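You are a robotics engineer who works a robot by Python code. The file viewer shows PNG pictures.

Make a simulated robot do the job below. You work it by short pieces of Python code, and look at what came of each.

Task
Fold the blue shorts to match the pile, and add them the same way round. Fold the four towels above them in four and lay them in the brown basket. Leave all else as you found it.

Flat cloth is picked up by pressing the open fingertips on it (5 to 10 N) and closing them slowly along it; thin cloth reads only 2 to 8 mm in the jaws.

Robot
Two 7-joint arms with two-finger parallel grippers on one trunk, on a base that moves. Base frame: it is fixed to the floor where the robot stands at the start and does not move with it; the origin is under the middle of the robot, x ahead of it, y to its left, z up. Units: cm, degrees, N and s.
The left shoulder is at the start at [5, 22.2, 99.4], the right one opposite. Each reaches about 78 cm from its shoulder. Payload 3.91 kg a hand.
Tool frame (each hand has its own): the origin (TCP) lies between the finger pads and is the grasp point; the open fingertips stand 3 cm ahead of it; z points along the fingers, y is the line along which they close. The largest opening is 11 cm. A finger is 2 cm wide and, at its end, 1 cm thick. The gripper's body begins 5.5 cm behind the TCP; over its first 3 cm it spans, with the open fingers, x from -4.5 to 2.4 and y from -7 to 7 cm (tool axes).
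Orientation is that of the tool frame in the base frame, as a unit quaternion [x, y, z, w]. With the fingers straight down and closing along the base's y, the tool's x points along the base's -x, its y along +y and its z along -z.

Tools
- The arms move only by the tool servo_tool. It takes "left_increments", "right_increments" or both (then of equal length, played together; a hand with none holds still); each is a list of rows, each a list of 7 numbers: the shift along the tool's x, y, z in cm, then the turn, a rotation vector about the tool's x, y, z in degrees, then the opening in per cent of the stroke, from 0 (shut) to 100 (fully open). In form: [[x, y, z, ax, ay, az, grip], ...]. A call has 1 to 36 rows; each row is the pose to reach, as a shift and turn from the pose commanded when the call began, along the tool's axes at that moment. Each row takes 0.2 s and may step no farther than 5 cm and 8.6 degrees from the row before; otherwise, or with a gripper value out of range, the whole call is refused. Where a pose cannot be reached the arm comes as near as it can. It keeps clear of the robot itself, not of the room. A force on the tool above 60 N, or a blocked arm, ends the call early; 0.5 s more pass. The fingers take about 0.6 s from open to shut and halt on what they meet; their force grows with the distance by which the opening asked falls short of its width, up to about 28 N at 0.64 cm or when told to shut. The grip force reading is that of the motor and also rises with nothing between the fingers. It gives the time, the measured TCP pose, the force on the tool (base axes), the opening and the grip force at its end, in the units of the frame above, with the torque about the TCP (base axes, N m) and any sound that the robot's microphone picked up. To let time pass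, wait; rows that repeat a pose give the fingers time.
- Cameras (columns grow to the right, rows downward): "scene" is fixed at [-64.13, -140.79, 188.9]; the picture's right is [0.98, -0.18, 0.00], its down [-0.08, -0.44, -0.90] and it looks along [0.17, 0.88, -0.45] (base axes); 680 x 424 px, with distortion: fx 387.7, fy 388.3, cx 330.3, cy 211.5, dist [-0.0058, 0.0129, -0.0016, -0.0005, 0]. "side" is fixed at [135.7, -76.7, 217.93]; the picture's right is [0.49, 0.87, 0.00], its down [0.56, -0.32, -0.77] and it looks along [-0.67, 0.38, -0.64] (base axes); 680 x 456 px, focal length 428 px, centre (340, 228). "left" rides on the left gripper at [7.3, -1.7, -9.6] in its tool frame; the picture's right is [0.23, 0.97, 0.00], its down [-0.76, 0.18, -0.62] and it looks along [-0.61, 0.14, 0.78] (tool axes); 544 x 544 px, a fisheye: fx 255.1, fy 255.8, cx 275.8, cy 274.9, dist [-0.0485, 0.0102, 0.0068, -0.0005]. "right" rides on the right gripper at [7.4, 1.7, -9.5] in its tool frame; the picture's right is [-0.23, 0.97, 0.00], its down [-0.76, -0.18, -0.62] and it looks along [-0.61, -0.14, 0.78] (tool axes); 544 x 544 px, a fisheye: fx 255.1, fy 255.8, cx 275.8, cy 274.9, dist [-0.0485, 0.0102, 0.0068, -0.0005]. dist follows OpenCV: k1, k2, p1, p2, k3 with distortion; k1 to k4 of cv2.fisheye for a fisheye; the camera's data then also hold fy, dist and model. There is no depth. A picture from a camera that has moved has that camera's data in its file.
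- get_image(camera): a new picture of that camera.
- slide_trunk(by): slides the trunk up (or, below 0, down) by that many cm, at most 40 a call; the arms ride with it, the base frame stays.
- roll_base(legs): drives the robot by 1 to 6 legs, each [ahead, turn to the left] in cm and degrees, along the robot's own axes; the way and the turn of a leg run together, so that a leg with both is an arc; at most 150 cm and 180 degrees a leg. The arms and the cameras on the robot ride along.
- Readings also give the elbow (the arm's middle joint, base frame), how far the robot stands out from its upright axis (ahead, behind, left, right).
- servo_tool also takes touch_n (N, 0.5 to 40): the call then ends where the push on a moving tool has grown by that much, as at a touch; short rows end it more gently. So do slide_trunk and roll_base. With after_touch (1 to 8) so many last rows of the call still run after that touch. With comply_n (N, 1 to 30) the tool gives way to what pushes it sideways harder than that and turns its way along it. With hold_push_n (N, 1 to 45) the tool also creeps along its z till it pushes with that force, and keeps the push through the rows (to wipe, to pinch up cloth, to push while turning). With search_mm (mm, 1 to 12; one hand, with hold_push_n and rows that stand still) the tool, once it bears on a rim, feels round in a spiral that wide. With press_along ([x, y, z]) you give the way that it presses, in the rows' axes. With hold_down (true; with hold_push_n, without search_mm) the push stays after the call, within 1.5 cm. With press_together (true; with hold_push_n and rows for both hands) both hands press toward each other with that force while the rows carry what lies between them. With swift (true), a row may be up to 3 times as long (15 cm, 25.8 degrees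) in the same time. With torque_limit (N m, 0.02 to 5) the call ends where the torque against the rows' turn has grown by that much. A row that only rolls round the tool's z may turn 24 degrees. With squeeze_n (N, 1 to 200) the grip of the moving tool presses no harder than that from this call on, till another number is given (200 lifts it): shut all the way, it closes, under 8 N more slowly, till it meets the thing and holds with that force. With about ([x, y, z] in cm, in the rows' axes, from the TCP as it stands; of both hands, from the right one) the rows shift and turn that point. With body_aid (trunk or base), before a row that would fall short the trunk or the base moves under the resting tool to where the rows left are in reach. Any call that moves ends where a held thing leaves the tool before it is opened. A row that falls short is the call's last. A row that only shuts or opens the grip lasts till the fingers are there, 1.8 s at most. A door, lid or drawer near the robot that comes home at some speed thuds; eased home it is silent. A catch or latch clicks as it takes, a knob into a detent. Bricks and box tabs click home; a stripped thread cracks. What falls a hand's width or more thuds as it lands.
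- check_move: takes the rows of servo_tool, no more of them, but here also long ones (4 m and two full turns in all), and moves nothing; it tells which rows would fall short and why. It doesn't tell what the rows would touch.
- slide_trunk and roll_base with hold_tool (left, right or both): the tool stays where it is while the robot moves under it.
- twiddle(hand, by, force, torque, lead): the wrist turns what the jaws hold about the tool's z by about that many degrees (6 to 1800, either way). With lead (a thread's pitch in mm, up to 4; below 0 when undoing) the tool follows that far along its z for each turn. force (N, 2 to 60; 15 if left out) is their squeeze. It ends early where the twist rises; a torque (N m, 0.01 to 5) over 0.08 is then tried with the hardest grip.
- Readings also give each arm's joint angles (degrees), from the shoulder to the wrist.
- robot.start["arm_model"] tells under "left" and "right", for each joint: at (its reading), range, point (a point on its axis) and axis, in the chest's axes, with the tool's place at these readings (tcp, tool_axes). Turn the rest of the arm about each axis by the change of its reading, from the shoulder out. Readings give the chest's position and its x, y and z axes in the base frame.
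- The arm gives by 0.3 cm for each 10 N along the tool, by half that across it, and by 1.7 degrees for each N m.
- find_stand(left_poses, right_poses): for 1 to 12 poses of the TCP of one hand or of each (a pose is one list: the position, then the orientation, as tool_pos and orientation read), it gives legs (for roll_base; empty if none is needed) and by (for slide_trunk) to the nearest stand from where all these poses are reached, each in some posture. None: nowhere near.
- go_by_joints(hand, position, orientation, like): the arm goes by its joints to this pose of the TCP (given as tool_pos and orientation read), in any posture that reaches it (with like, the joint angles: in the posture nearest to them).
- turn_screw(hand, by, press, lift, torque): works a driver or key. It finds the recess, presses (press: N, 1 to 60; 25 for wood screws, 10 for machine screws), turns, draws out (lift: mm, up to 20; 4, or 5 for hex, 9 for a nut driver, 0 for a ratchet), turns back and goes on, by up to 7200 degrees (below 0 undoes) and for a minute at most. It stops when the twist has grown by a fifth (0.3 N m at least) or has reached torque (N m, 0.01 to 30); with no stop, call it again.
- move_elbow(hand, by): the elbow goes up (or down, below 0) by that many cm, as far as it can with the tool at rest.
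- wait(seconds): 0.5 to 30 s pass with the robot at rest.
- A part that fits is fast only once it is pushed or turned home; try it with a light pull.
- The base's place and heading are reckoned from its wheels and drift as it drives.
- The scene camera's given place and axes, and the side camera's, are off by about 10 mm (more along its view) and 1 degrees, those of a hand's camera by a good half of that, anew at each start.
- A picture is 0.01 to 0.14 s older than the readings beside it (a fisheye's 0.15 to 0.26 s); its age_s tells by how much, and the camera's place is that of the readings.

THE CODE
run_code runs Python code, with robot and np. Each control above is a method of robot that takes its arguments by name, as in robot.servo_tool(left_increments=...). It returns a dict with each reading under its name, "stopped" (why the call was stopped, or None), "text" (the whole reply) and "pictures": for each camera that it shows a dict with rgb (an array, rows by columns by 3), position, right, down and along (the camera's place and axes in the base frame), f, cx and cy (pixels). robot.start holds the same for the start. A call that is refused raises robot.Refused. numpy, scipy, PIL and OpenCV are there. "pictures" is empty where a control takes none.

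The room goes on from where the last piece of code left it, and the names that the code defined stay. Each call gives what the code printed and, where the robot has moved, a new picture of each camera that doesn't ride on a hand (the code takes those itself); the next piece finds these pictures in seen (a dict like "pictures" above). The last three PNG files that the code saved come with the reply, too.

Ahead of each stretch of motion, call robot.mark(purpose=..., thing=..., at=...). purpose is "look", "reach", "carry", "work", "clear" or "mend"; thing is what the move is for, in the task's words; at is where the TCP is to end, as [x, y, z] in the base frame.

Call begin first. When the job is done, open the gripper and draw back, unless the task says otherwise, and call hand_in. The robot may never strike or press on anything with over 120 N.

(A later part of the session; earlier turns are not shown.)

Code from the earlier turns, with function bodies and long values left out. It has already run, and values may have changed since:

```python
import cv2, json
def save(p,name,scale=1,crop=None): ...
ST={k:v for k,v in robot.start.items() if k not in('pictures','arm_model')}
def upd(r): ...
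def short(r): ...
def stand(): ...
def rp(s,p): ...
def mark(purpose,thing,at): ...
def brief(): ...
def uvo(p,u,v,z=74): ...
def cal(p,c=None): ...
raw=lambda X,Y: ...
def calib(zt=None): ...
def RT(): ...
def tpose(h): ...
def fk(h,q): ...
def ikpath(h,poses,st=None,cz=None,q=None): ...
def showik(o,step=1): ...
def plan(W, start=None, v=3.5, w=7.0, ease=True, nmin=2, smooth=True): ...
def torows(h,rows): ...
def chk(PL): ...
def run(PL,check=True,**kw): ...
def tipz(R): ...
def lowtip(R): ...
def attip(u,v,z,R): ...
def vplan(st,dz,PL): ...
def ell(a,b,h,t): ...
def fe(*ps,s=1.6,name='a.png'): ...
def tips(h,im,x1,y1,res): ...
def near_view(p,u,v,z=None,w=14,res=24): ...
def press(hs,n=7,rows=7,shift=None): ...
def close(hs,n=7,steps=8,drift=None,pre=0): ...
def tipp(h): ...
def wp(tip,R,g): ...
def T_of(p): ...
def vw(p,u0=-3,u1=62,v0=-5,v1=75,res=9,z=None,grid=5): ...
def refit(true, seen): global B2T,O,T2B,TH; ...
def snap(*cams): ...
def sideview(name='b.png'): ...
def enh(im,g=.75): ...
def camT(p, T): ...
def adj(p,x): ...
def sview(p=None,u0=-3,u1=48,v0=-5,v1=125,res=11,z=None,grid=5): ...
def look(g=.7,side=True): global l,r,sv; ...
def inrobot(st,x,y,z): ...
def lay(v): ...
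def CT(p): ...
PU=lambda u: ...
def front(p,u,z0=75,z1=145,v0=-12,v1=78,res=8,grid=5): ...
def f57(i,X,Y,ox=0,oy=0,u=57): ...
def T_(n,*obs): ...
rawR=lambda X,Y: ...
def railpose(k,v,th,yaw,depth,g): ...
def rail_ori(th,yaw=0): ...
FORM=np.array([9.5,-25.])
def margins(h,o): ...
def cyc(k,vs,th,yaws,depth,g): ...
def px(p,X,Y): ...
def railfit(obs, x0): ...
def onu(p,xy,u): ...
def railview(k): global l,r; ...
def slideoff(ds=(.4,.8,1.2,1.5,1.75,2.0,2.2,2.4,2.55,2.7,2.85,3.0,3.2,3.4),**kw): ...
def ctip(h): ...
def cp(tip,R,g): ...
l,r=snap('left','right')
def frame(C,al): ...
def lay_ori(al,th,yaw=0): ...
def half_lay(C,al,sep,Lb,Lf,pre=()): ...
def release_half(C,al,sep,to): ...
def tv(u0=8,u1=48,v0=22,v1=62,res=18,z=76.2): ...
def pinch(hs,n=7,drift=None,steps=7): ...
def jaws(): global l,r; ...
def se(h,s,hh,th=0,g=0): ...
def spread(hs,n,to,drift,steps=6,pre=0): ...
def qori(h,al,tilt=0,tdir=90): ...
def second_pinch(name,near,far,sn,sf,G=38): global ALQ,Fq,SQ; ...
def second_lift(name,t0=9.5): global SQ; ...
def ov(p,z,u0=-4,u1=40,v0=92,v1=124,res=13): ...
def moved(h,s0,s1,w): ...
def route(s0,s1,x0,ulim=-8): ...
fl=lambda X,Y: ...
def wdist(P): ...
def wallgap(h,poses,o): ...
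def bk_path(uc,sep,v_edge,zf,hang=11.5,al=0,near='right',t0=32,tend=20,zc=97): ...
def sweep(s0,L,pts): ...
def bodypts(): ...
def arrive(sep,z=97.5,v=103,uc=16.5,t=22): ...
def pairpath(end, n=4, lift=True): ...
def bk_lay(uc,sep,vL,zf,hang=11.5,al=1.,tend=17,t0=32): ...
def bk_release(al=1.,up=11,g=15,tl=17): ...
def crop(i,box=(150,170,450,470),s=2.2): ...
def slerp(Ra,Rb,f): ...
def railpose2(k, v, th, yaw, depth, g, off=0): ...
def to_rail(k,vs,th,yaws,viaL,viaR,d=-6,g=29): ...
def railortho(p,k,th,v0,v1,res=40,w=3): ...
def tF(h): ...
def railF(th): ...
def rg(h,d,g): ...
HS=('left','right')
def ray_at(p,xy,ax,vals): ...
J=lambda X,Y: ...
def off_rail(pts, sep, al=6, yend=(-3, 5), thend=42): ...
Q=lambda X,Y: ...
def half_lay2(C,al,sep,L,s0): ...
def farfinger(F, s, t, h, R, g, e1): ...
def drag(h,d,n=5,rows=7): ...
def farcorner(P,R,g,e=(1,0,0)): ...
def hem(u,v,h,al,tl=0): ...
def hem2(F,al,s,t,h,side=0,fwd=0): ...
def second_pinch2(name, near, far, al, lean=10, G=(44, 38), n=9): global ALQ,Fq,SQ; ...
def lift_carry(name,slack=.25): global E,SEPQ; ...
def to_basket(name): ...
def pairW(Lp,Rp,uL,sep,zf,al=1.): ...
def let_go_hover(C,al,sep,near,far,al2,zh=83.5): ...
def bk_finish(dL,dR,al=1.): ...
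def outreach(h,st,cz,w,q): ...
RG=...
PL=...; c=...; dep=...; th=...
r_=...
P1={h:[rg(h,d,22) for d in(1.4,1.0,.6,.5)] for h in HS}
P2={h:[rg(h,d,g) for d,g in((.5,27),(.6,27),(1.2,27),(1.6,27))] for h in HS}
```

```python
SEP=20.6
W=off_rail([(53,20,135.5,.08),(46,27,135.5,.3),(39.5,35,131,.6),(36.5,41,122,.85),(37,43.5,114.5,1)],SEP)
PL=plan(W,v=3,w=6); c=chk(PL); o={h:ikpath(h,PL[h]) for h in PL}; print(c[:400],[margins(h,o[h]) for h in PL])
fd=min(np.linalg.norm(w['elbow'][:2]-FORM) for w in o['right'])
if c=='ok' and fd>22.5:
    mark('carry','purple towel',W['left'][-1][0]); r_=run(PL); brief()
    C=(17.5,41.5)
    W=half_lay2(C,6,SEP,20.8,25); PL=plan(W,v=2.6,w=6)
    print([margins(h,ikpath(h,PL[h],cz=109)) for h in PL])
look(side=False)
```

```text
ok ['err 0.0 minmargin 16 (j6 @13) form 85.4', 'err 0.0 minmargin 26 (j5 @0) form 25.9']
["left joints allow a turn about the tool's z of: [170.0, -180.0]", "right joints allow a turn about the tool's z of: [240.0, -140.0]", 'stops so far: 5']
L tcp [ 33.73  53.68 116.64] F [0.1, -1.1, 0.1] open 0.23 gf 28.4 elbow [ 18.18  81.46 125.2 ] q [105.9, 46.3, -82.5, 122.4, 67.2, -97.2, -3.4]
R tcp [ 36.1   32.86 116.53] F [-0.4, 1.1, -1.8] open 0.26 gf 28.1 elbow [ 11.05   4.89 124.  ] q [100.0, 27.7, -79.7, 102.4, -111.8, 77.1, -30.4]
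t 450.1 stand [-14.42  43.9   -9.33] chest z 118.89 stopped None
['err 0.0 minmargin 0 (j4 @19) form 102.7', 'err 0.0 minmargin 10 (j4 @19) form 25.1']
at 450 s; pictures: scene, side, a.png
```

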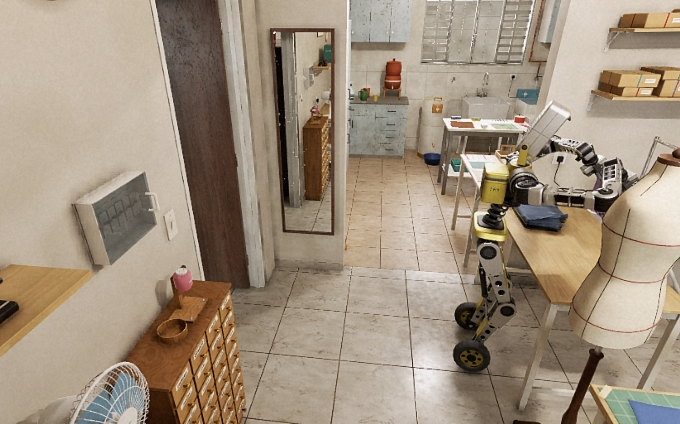

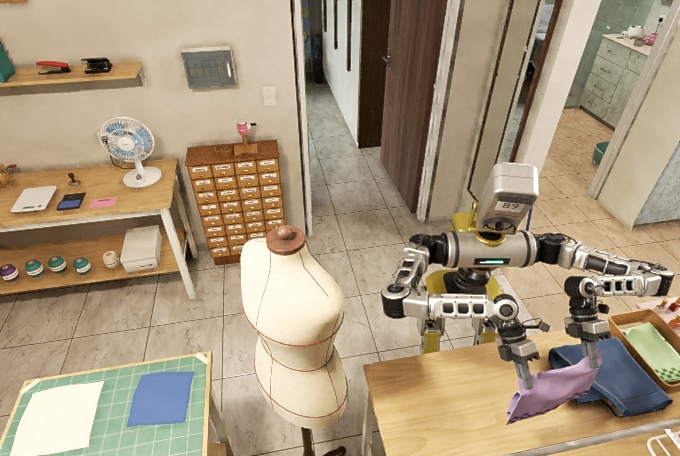

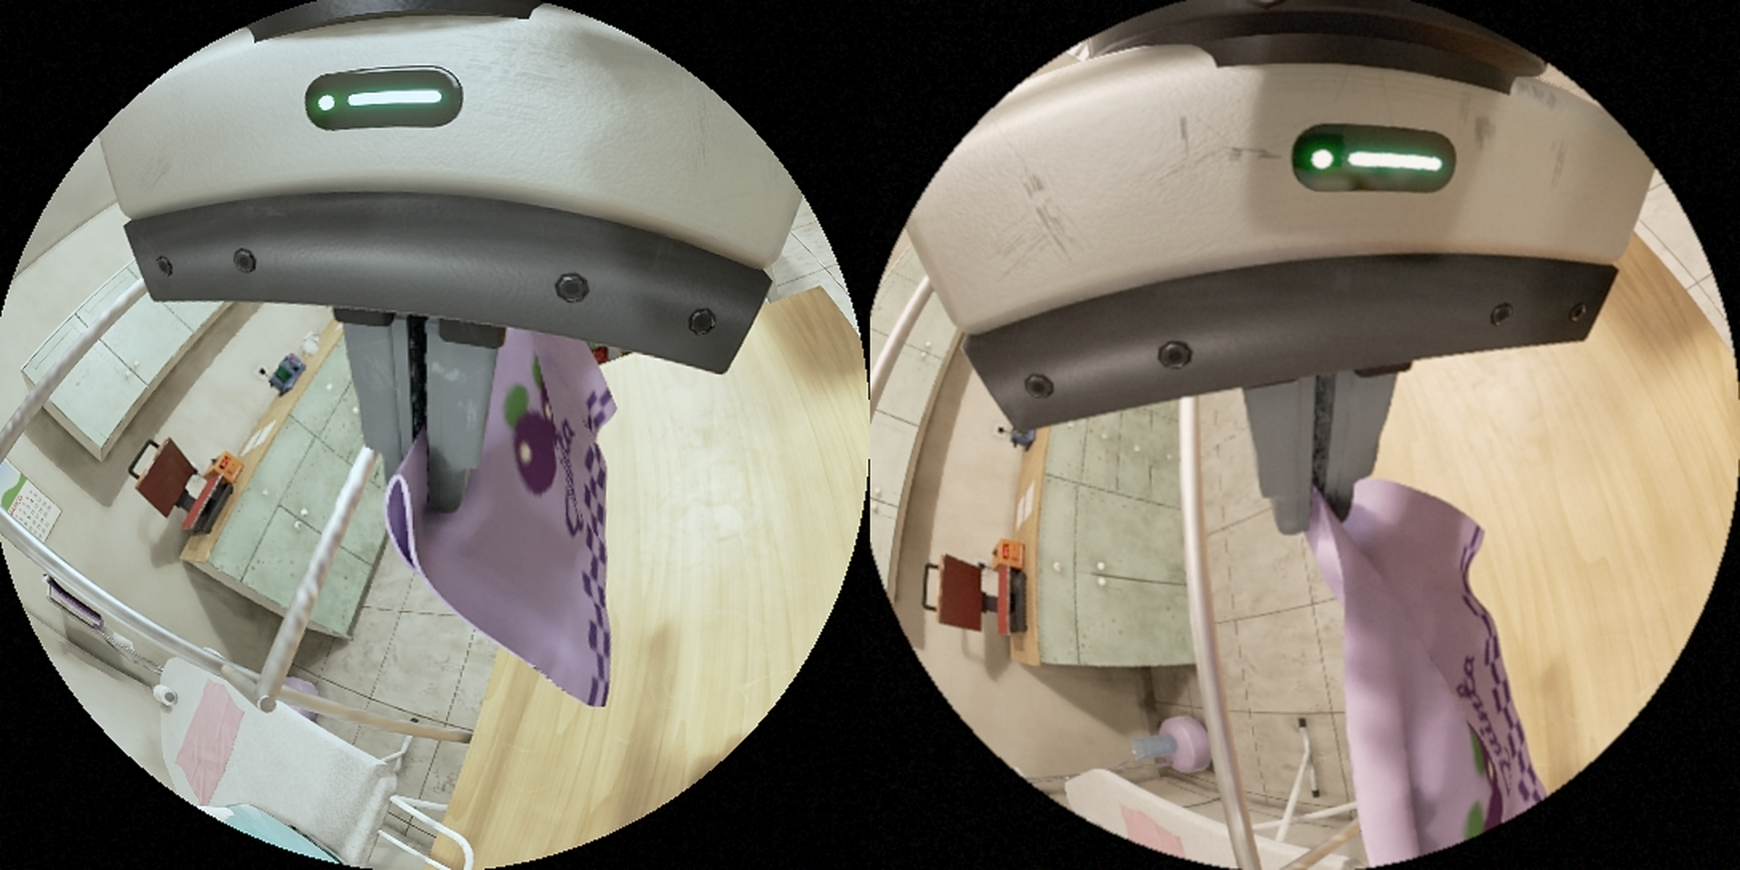

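```python
C=(19,41.3)
mark('carry','purple towel',(19,51,79)); upd(robot.slide_trunk(by=-10))
W=half_lay2(C,6,SEP,20.6,25); PL=plan(W,v=2.6,w=6); c=chk(PL); print(c[:400],[margins(h,ikpath(h,PL[h])) for h in PL])
if c=='ok':
    mark('work','purple towel',W['left'][-1][0]); run(PL); brief()
    look(side=False); save(np.hstack([vw(l,5,50,20,62,20,z=76.2),vw(r,5,50,20,62,20,z=76.2)]),'b.png')
```

```text
ok ['err 0.0 minmargin 2 (j4 @16) form 103.2', 'err 0.0 minmargin 12 (j4 @16) form 25.1']
["left joints allow a turn about the tool's z of: [240.0, -220.0]", "right joints allow a turn about the tool's z of: [220.0, -210.0]", 'stops so far: 5']
L tcp [17.41 51.67 79.84] F [1.5, -0.4, -0.3] open 0.23 gf 27.9 elbow [ 19.5   77.78 100.  ] q [70.6, 38.0, -107.7, 141.7, 30.4, -98.5, 31.8]
R tcp [19.62 30.75 79.63] F [0.8, 1.4, -2.2] open 0.26 gf 28.5 elbow [  5.87  -0.1  100.6 ] q [70.8, 40.5, -100.9, 131.3, -146.1, 72.8, -6.7]
t 455.8 stand [-14.42  43.9   -9.33] chest z 108.81 stopped None
at 456 s; pictures: scene, side, a.png, b.png
```

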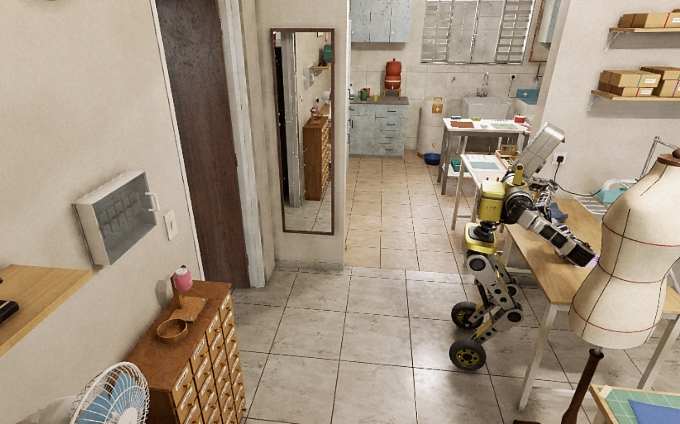

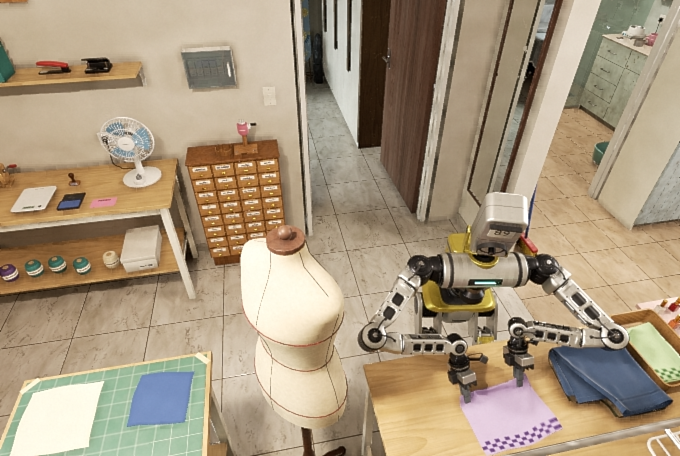

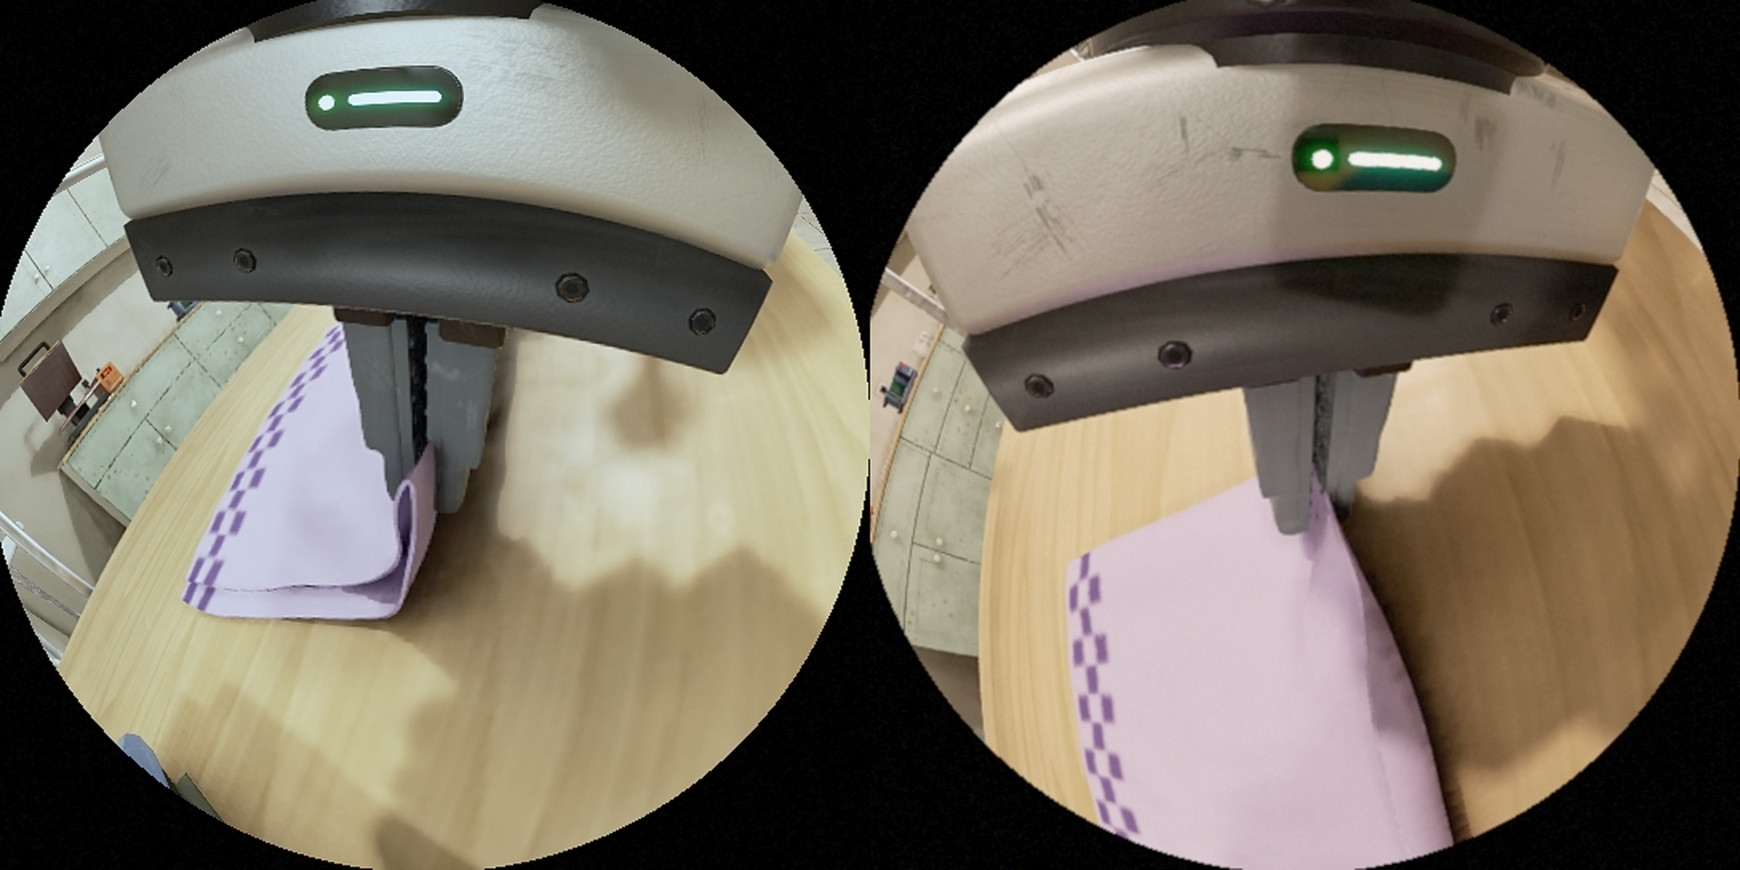

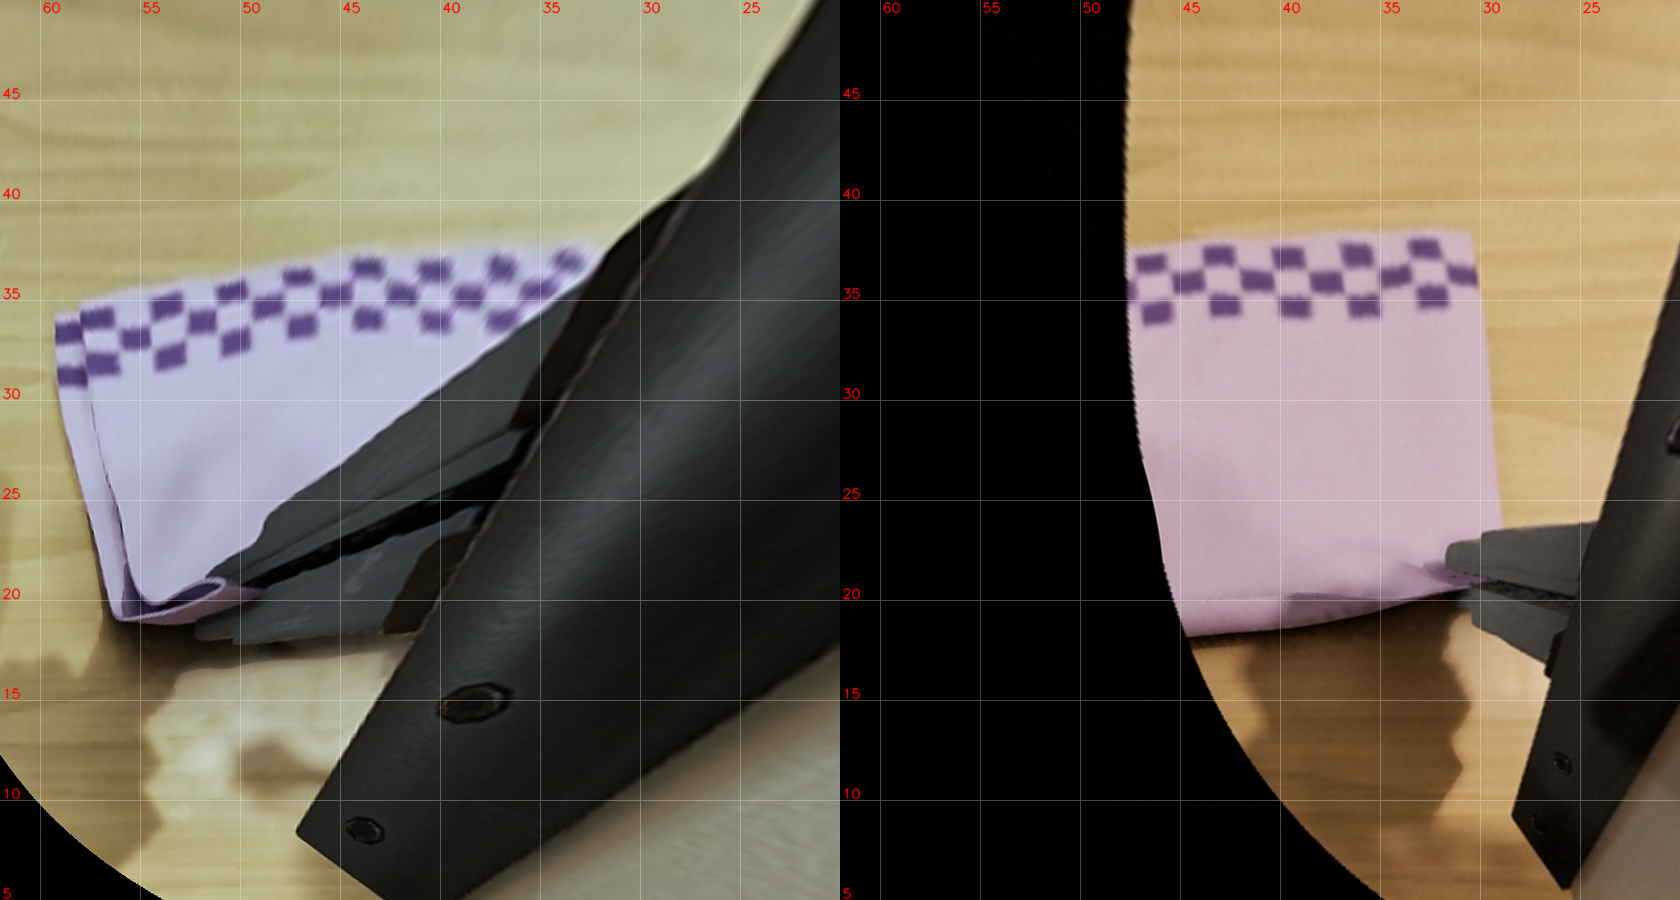

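```python
PL=let_go_hover(C,6,SEP,(19.3,42.0),(36.,44.3),8); c=chk(PL); print(len(PL['left']),c[:400],[margins(h,ikpath(h,PL[h])) for h in PL])
if c=='ok':
    mark('reach','purple towel',PL['left'][-1][0]); run(PL); brief()
    look(side=False); save(np.hstack([vw(l,8,46,22,62,22,z=76.2),vw(r,8,46,22,62,22,z=76.2)]),'b.png')
```

```text
21 ok ['err 0.0 minmargin 3 (j4 @0) form 94.8', 'err 0.0 minmargin 15 (j4 @0) form 25.4']
["left joints allow a turn about the tool's z of: [60.0, -280.0]", "right joints allow a turn about the tool's z of: [280.0, -70.0]", 'stops so far: 5']
L tcp [36.52 44.32 86.39] F [0.5, 3.1, -0.4] open 4.86 gf 0.1 elbow [ 23.51  68.55 106.  ] q [84.3, 20.1, -87.7, 70.2, 94.0, -92.4, -112.6]
R tcp [19.33 41.96 86.47] F [-0.4, 0.1, -0.7] open 4.16 gf 0.1 elbow [ 15.4  13.4 107.3] q [87.3, 9.4, -93.8, 105.1, -93.9, 86.7, -101.7]
t 460.6 stand [-14.42  43.9   -9.33] chest z 108.82 stopped None
at 461 s; pictures: scene, side, a.png, b.png
```

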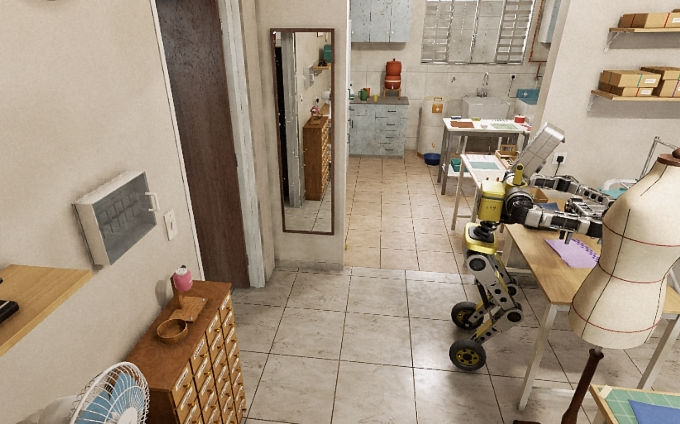

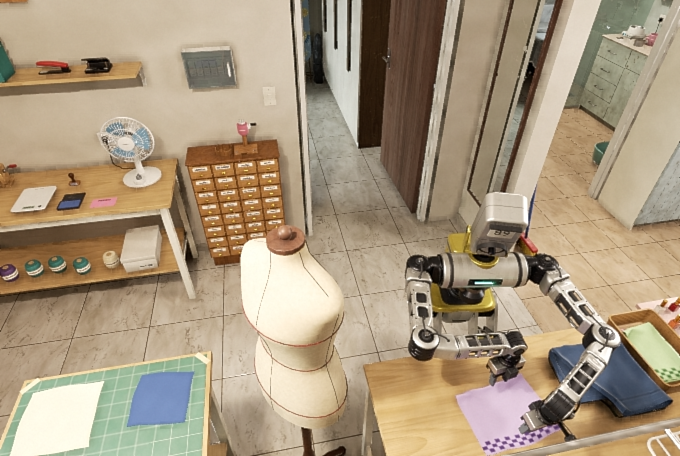

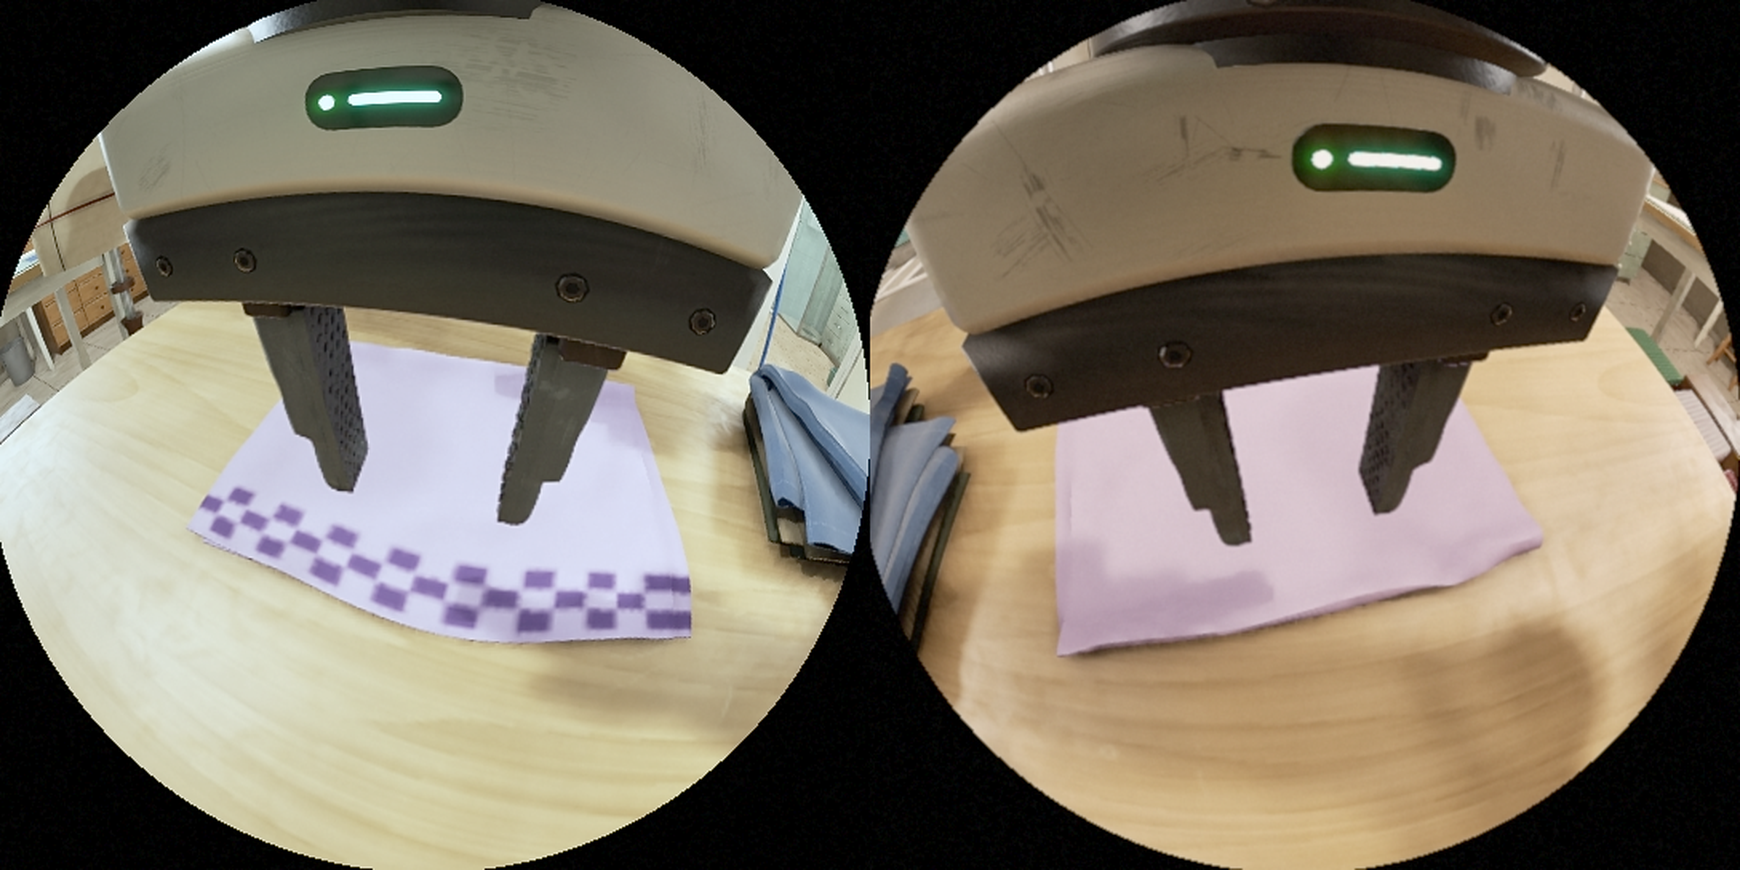

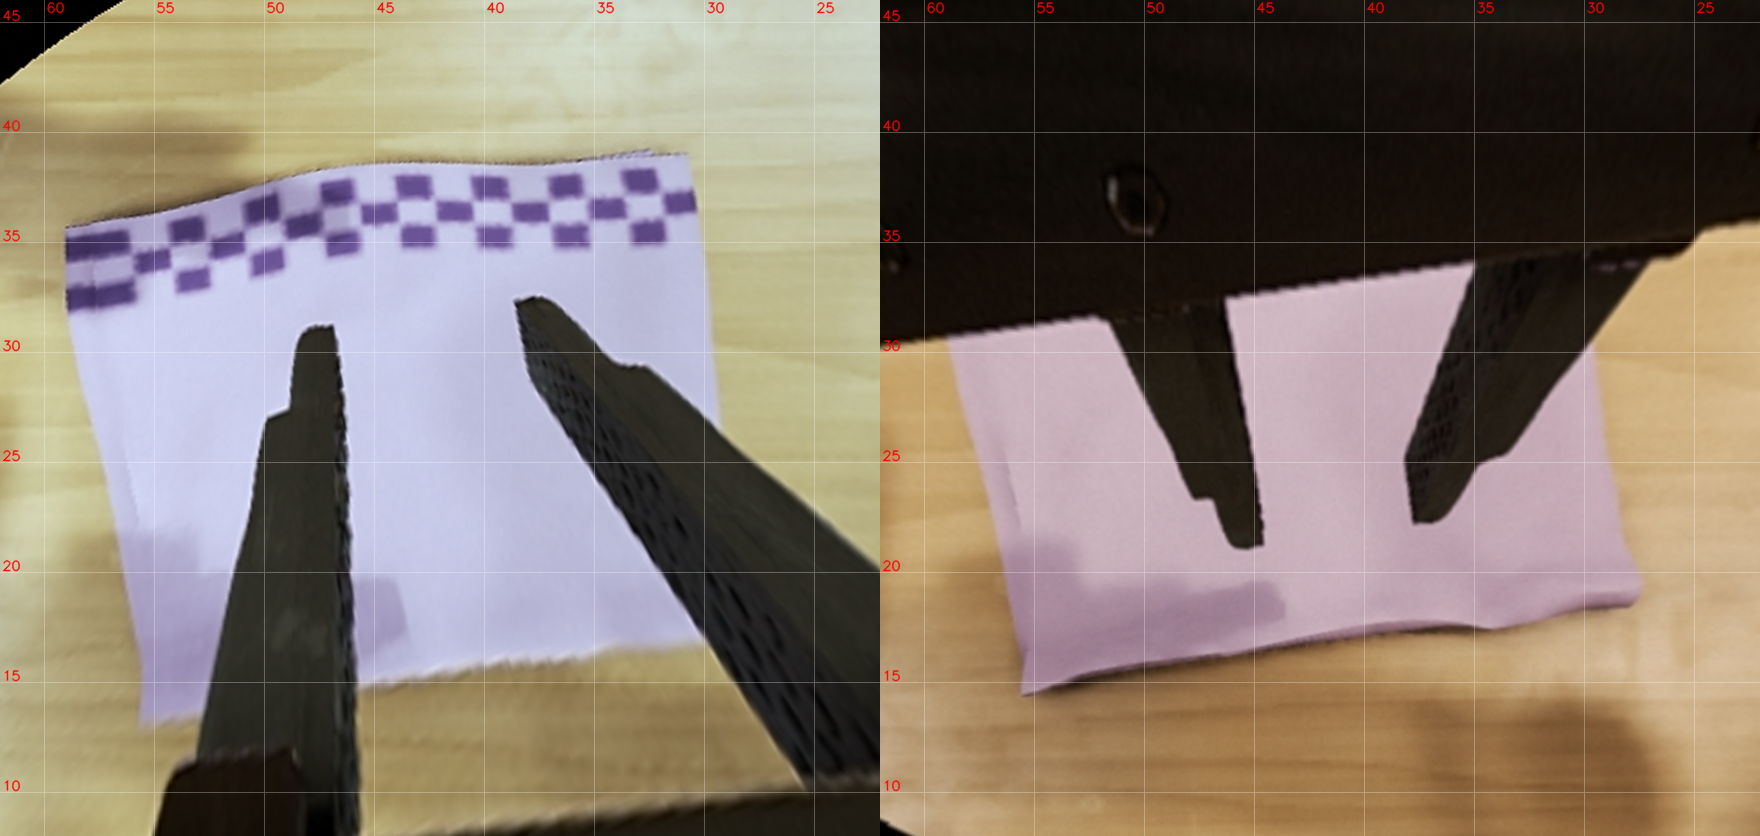

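```python
second_pinch2('purple towel',(19.0,41.95),(37.5,44.85),9)
if min(ST[h+'_grasp_force'] for h in HS)<8: run({h:[(*tpose(h),0)]*3 for h in HS},check=False)
brief(); jaws(); save(vw(l,20,42,27,62,45,z=76.15),'b.png')
```

```text
["left joints allow a turn about the tool's z of: [50.0, -280.0]", "right joints allow a turn about the tool's z of: [290.0, -70.0]", 'stops so far: 5']
["left joints allow a turn about the tool's z of: [50.0, -280.0]", "right joints allow a turn about the tool's z of: [290.0, -70.0]", 'stops so far: 5']
press [9.1, 9.1] [76.33 76.23]
["left joints allow a turn about the tool's z of: [50.0, -280.0]", "right joints allow a turn about the tool's z of: [290.0, -70.0]", 'stops so far: 5']
held [1.07, 0.55] [28.1, 3.8] [array([36.54, 44.56, 76.32]), array([18.83, 41.87, 76.19])]
["left joints allow a turn about the tool's z of: [50.0, -280.0]", "right joints allow a turn about the tool's z of: [290.0, -70.0]", 'stops so far: 5']
L tcp [37.04 44.66 79.28] F [-0.5, 2.4, 10.5] open 1.07 gf 28.1 elbow [ 22.93  68.06 102.3 ] q [76.9, 18.9, -89.0, 65.6, 89.0, -85.5, -115.2]
R tcp [18.83 41.86 79.19] F [-0.1, -0.3, 8.7] open 0.55 gf 3.9 elbow [ 14.99  13.7  103.4 ] q [80.2, 9.1, -100.7, 102.7, -102.2, 80.1, -102.9]
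t 472.7 stand [-14.42  43.9   -9.33] chest z 108.82 stopped None
at 473 s; pictures: scene, side, a.png, b.png
```

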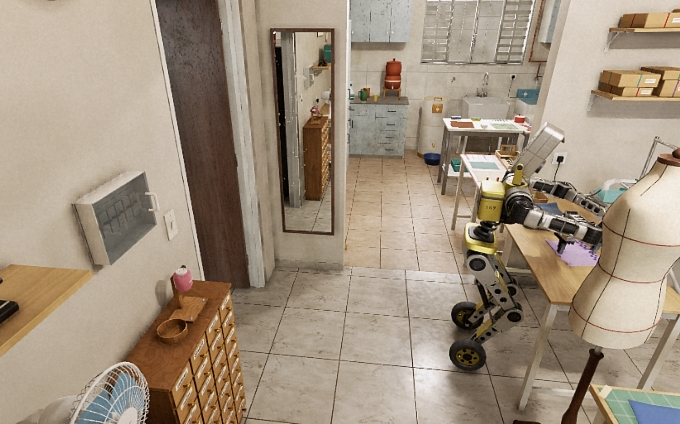

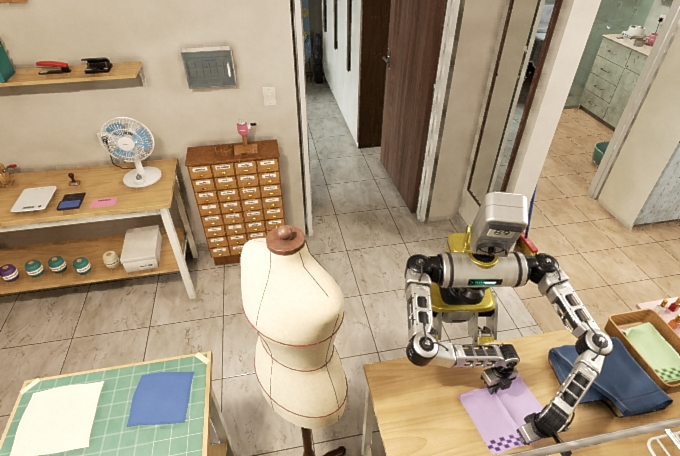

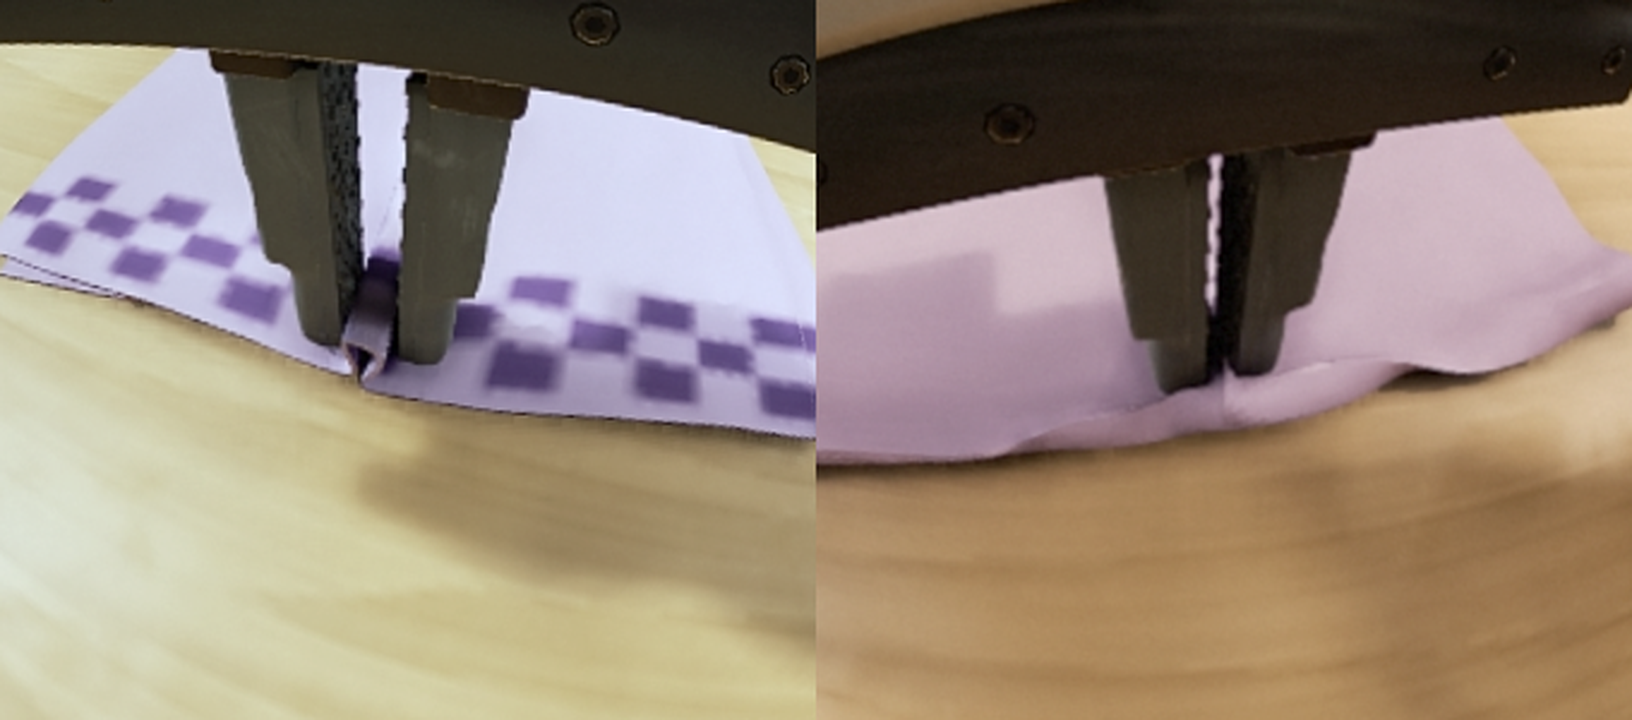

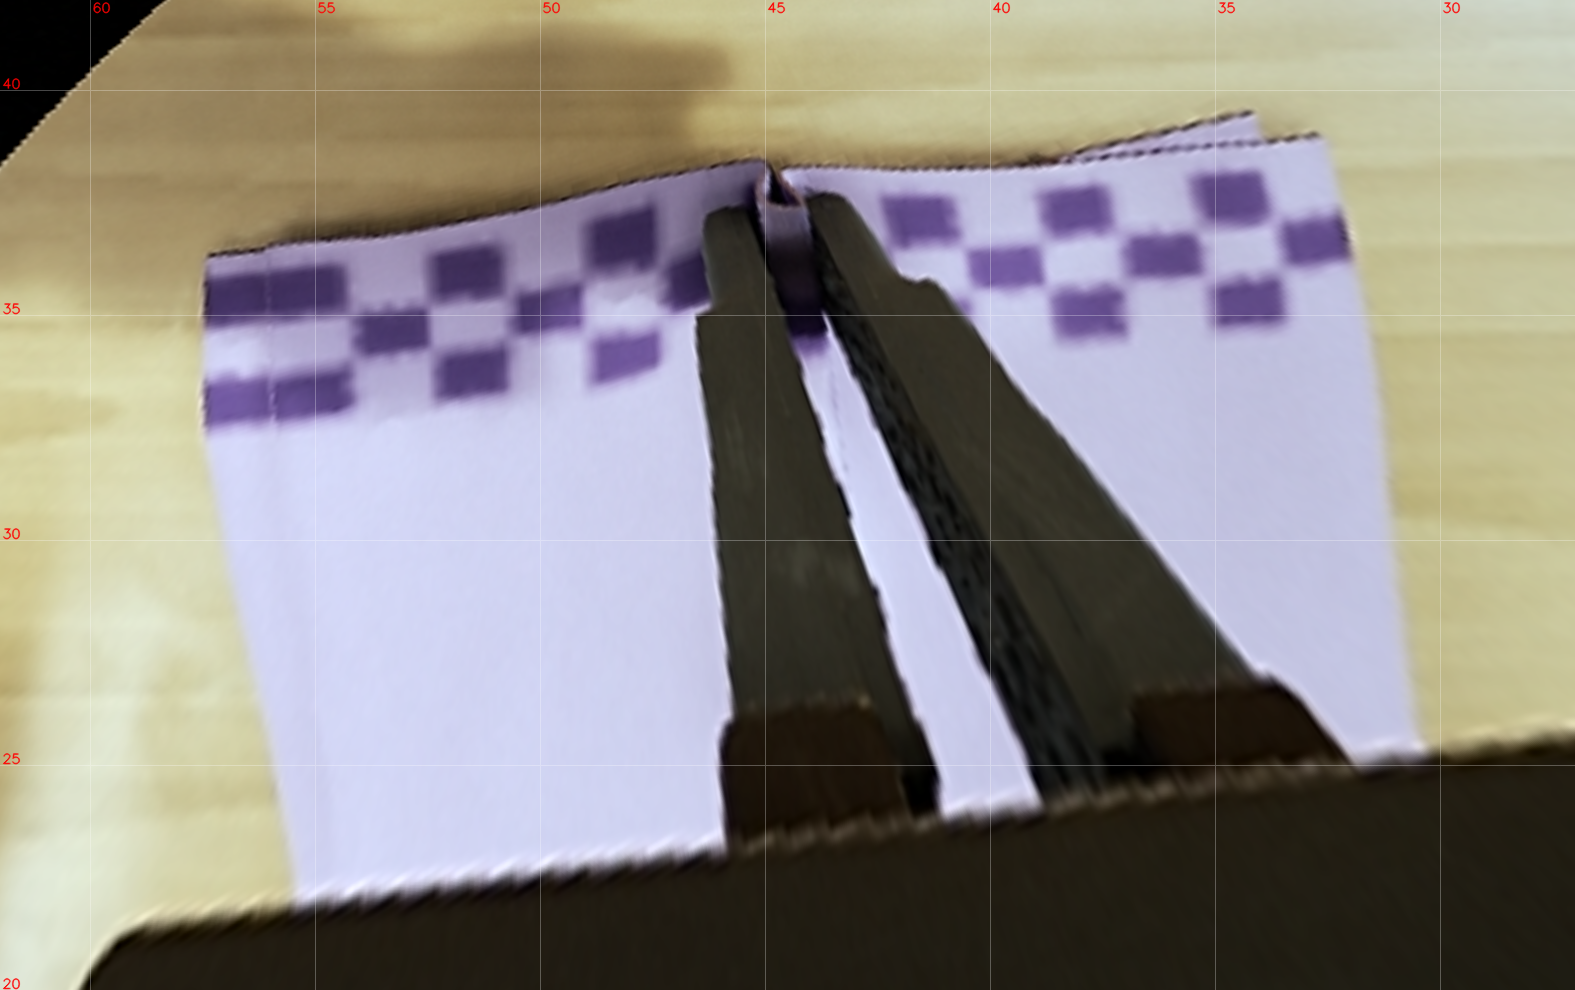

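```python
lift_carry('purple towel'); look(side=False); print(SEPQ)
```

```text
13 ok ['err 0.0 minmargin 4 (j6 @12) form 90.5', 'err 0.0 minmargin 25 (j2 @12) form 38.8']
["left joints allow a turn about the tool's z of: [30.0, -310.0]", "right joints allow a turn about the tool's z of: [240.0, -100.0]", 'stops so far: 5']
L tcp [ 37.13  44.37 100.36] F [1.7, 0.0, -1.5] open 1.04 gf 27.9 elbow [ 22.36  64.03 118.1 ] q [109.1, 10.9, -101.7, 73.0, 94.4, -104.0, -137.6]
R tcp [ 21.12  51.97 100.36] F [-0.2, -0.4, -0.2] open 0.21 gf 28.3 elbow [ 16.06  17.46 112.  ] q [95.3, 1.5, -77.5, 99.5, -91.6, 81.9, -65.1]
t 475.8 stand [-14.42  43.9   -9.33] chest z 108.84 stopped None
17.665415851551447
at 476 s; pictures: scene, side, a.png
```

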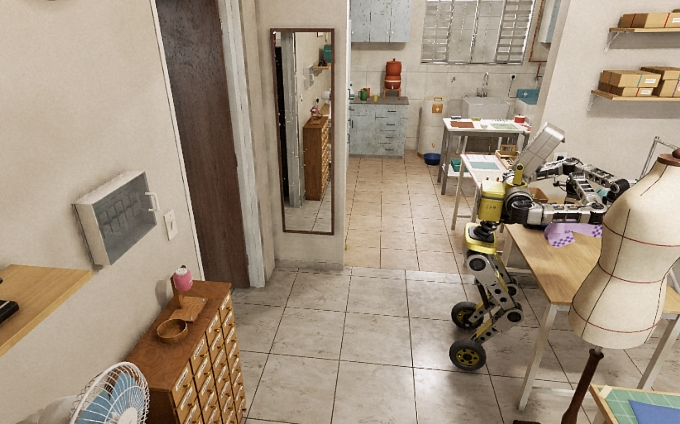

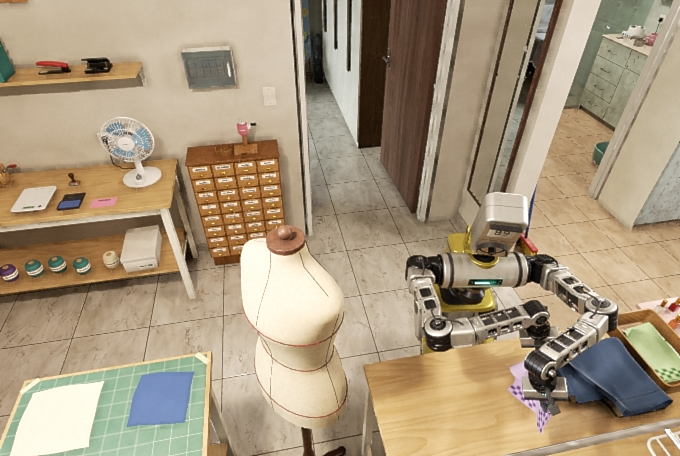

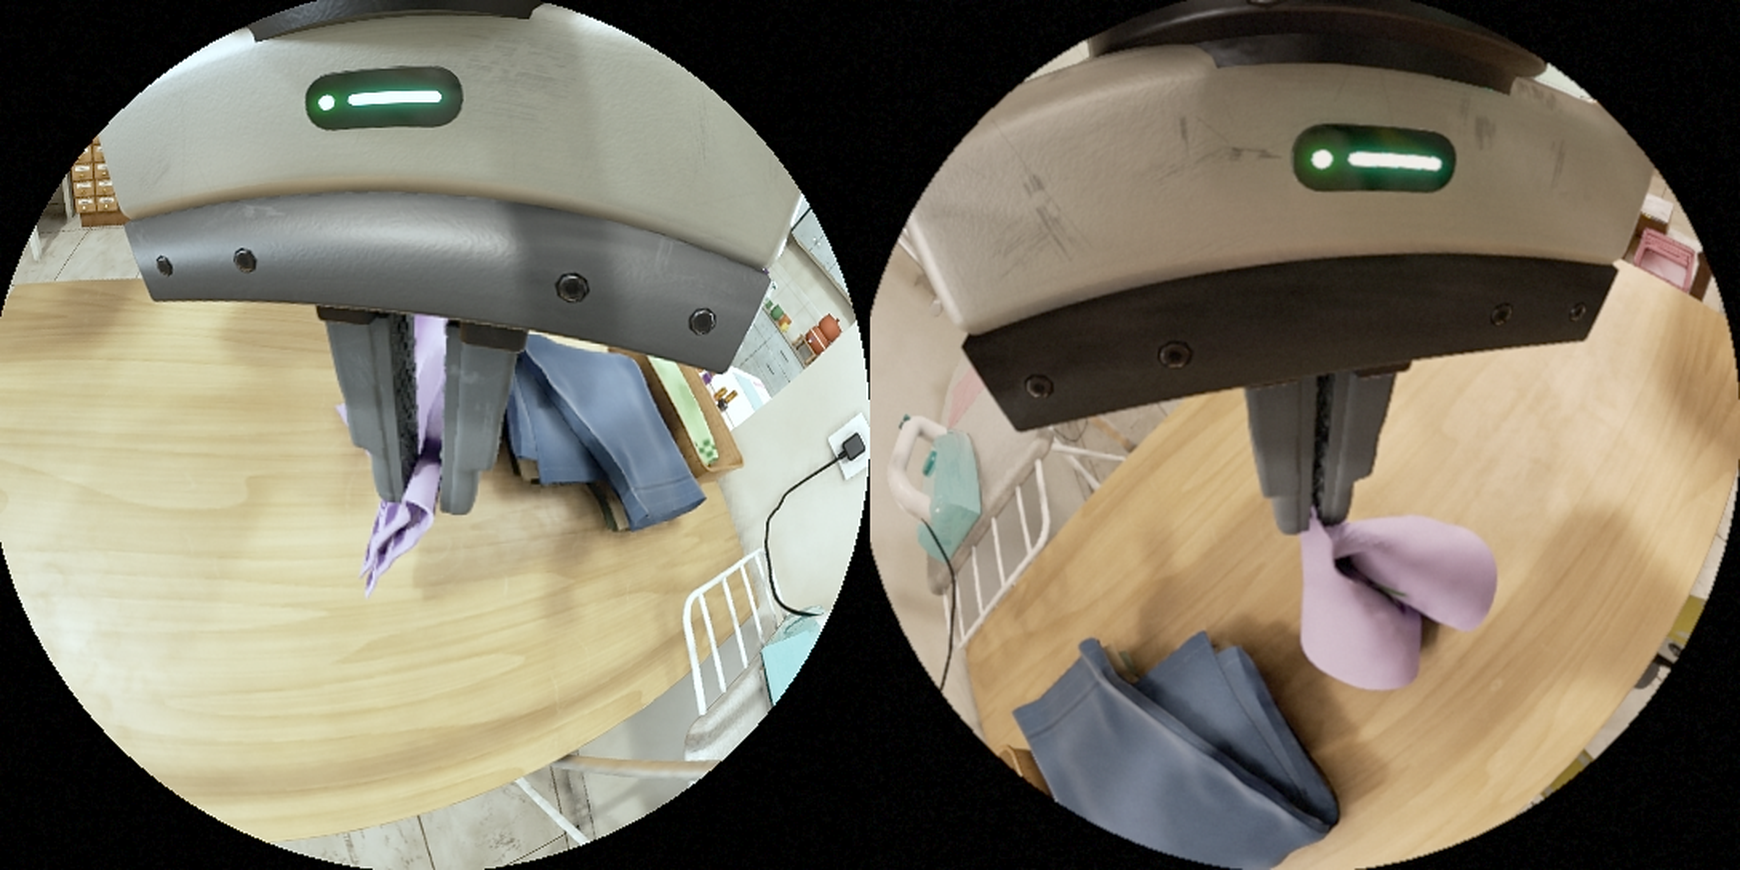

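```python
sc,sv=snap('scene','side')
a=cv2.resize(enh(sc['rgb'],.9)[185:275,515:635],None,fx=8,fy=8,interpolation=cv2.INTER_CUBIC)
b=cv2.resize(enh(sv['rgb'],.9)[350:440,480:600],None,fx=8,fy=8,interpolation=cv2.INTER_CUBIC)
save(np.hstack([a,b]),'b.png')
jaws()
```

```text
at 477 s; pictures: b.png, a.png
```

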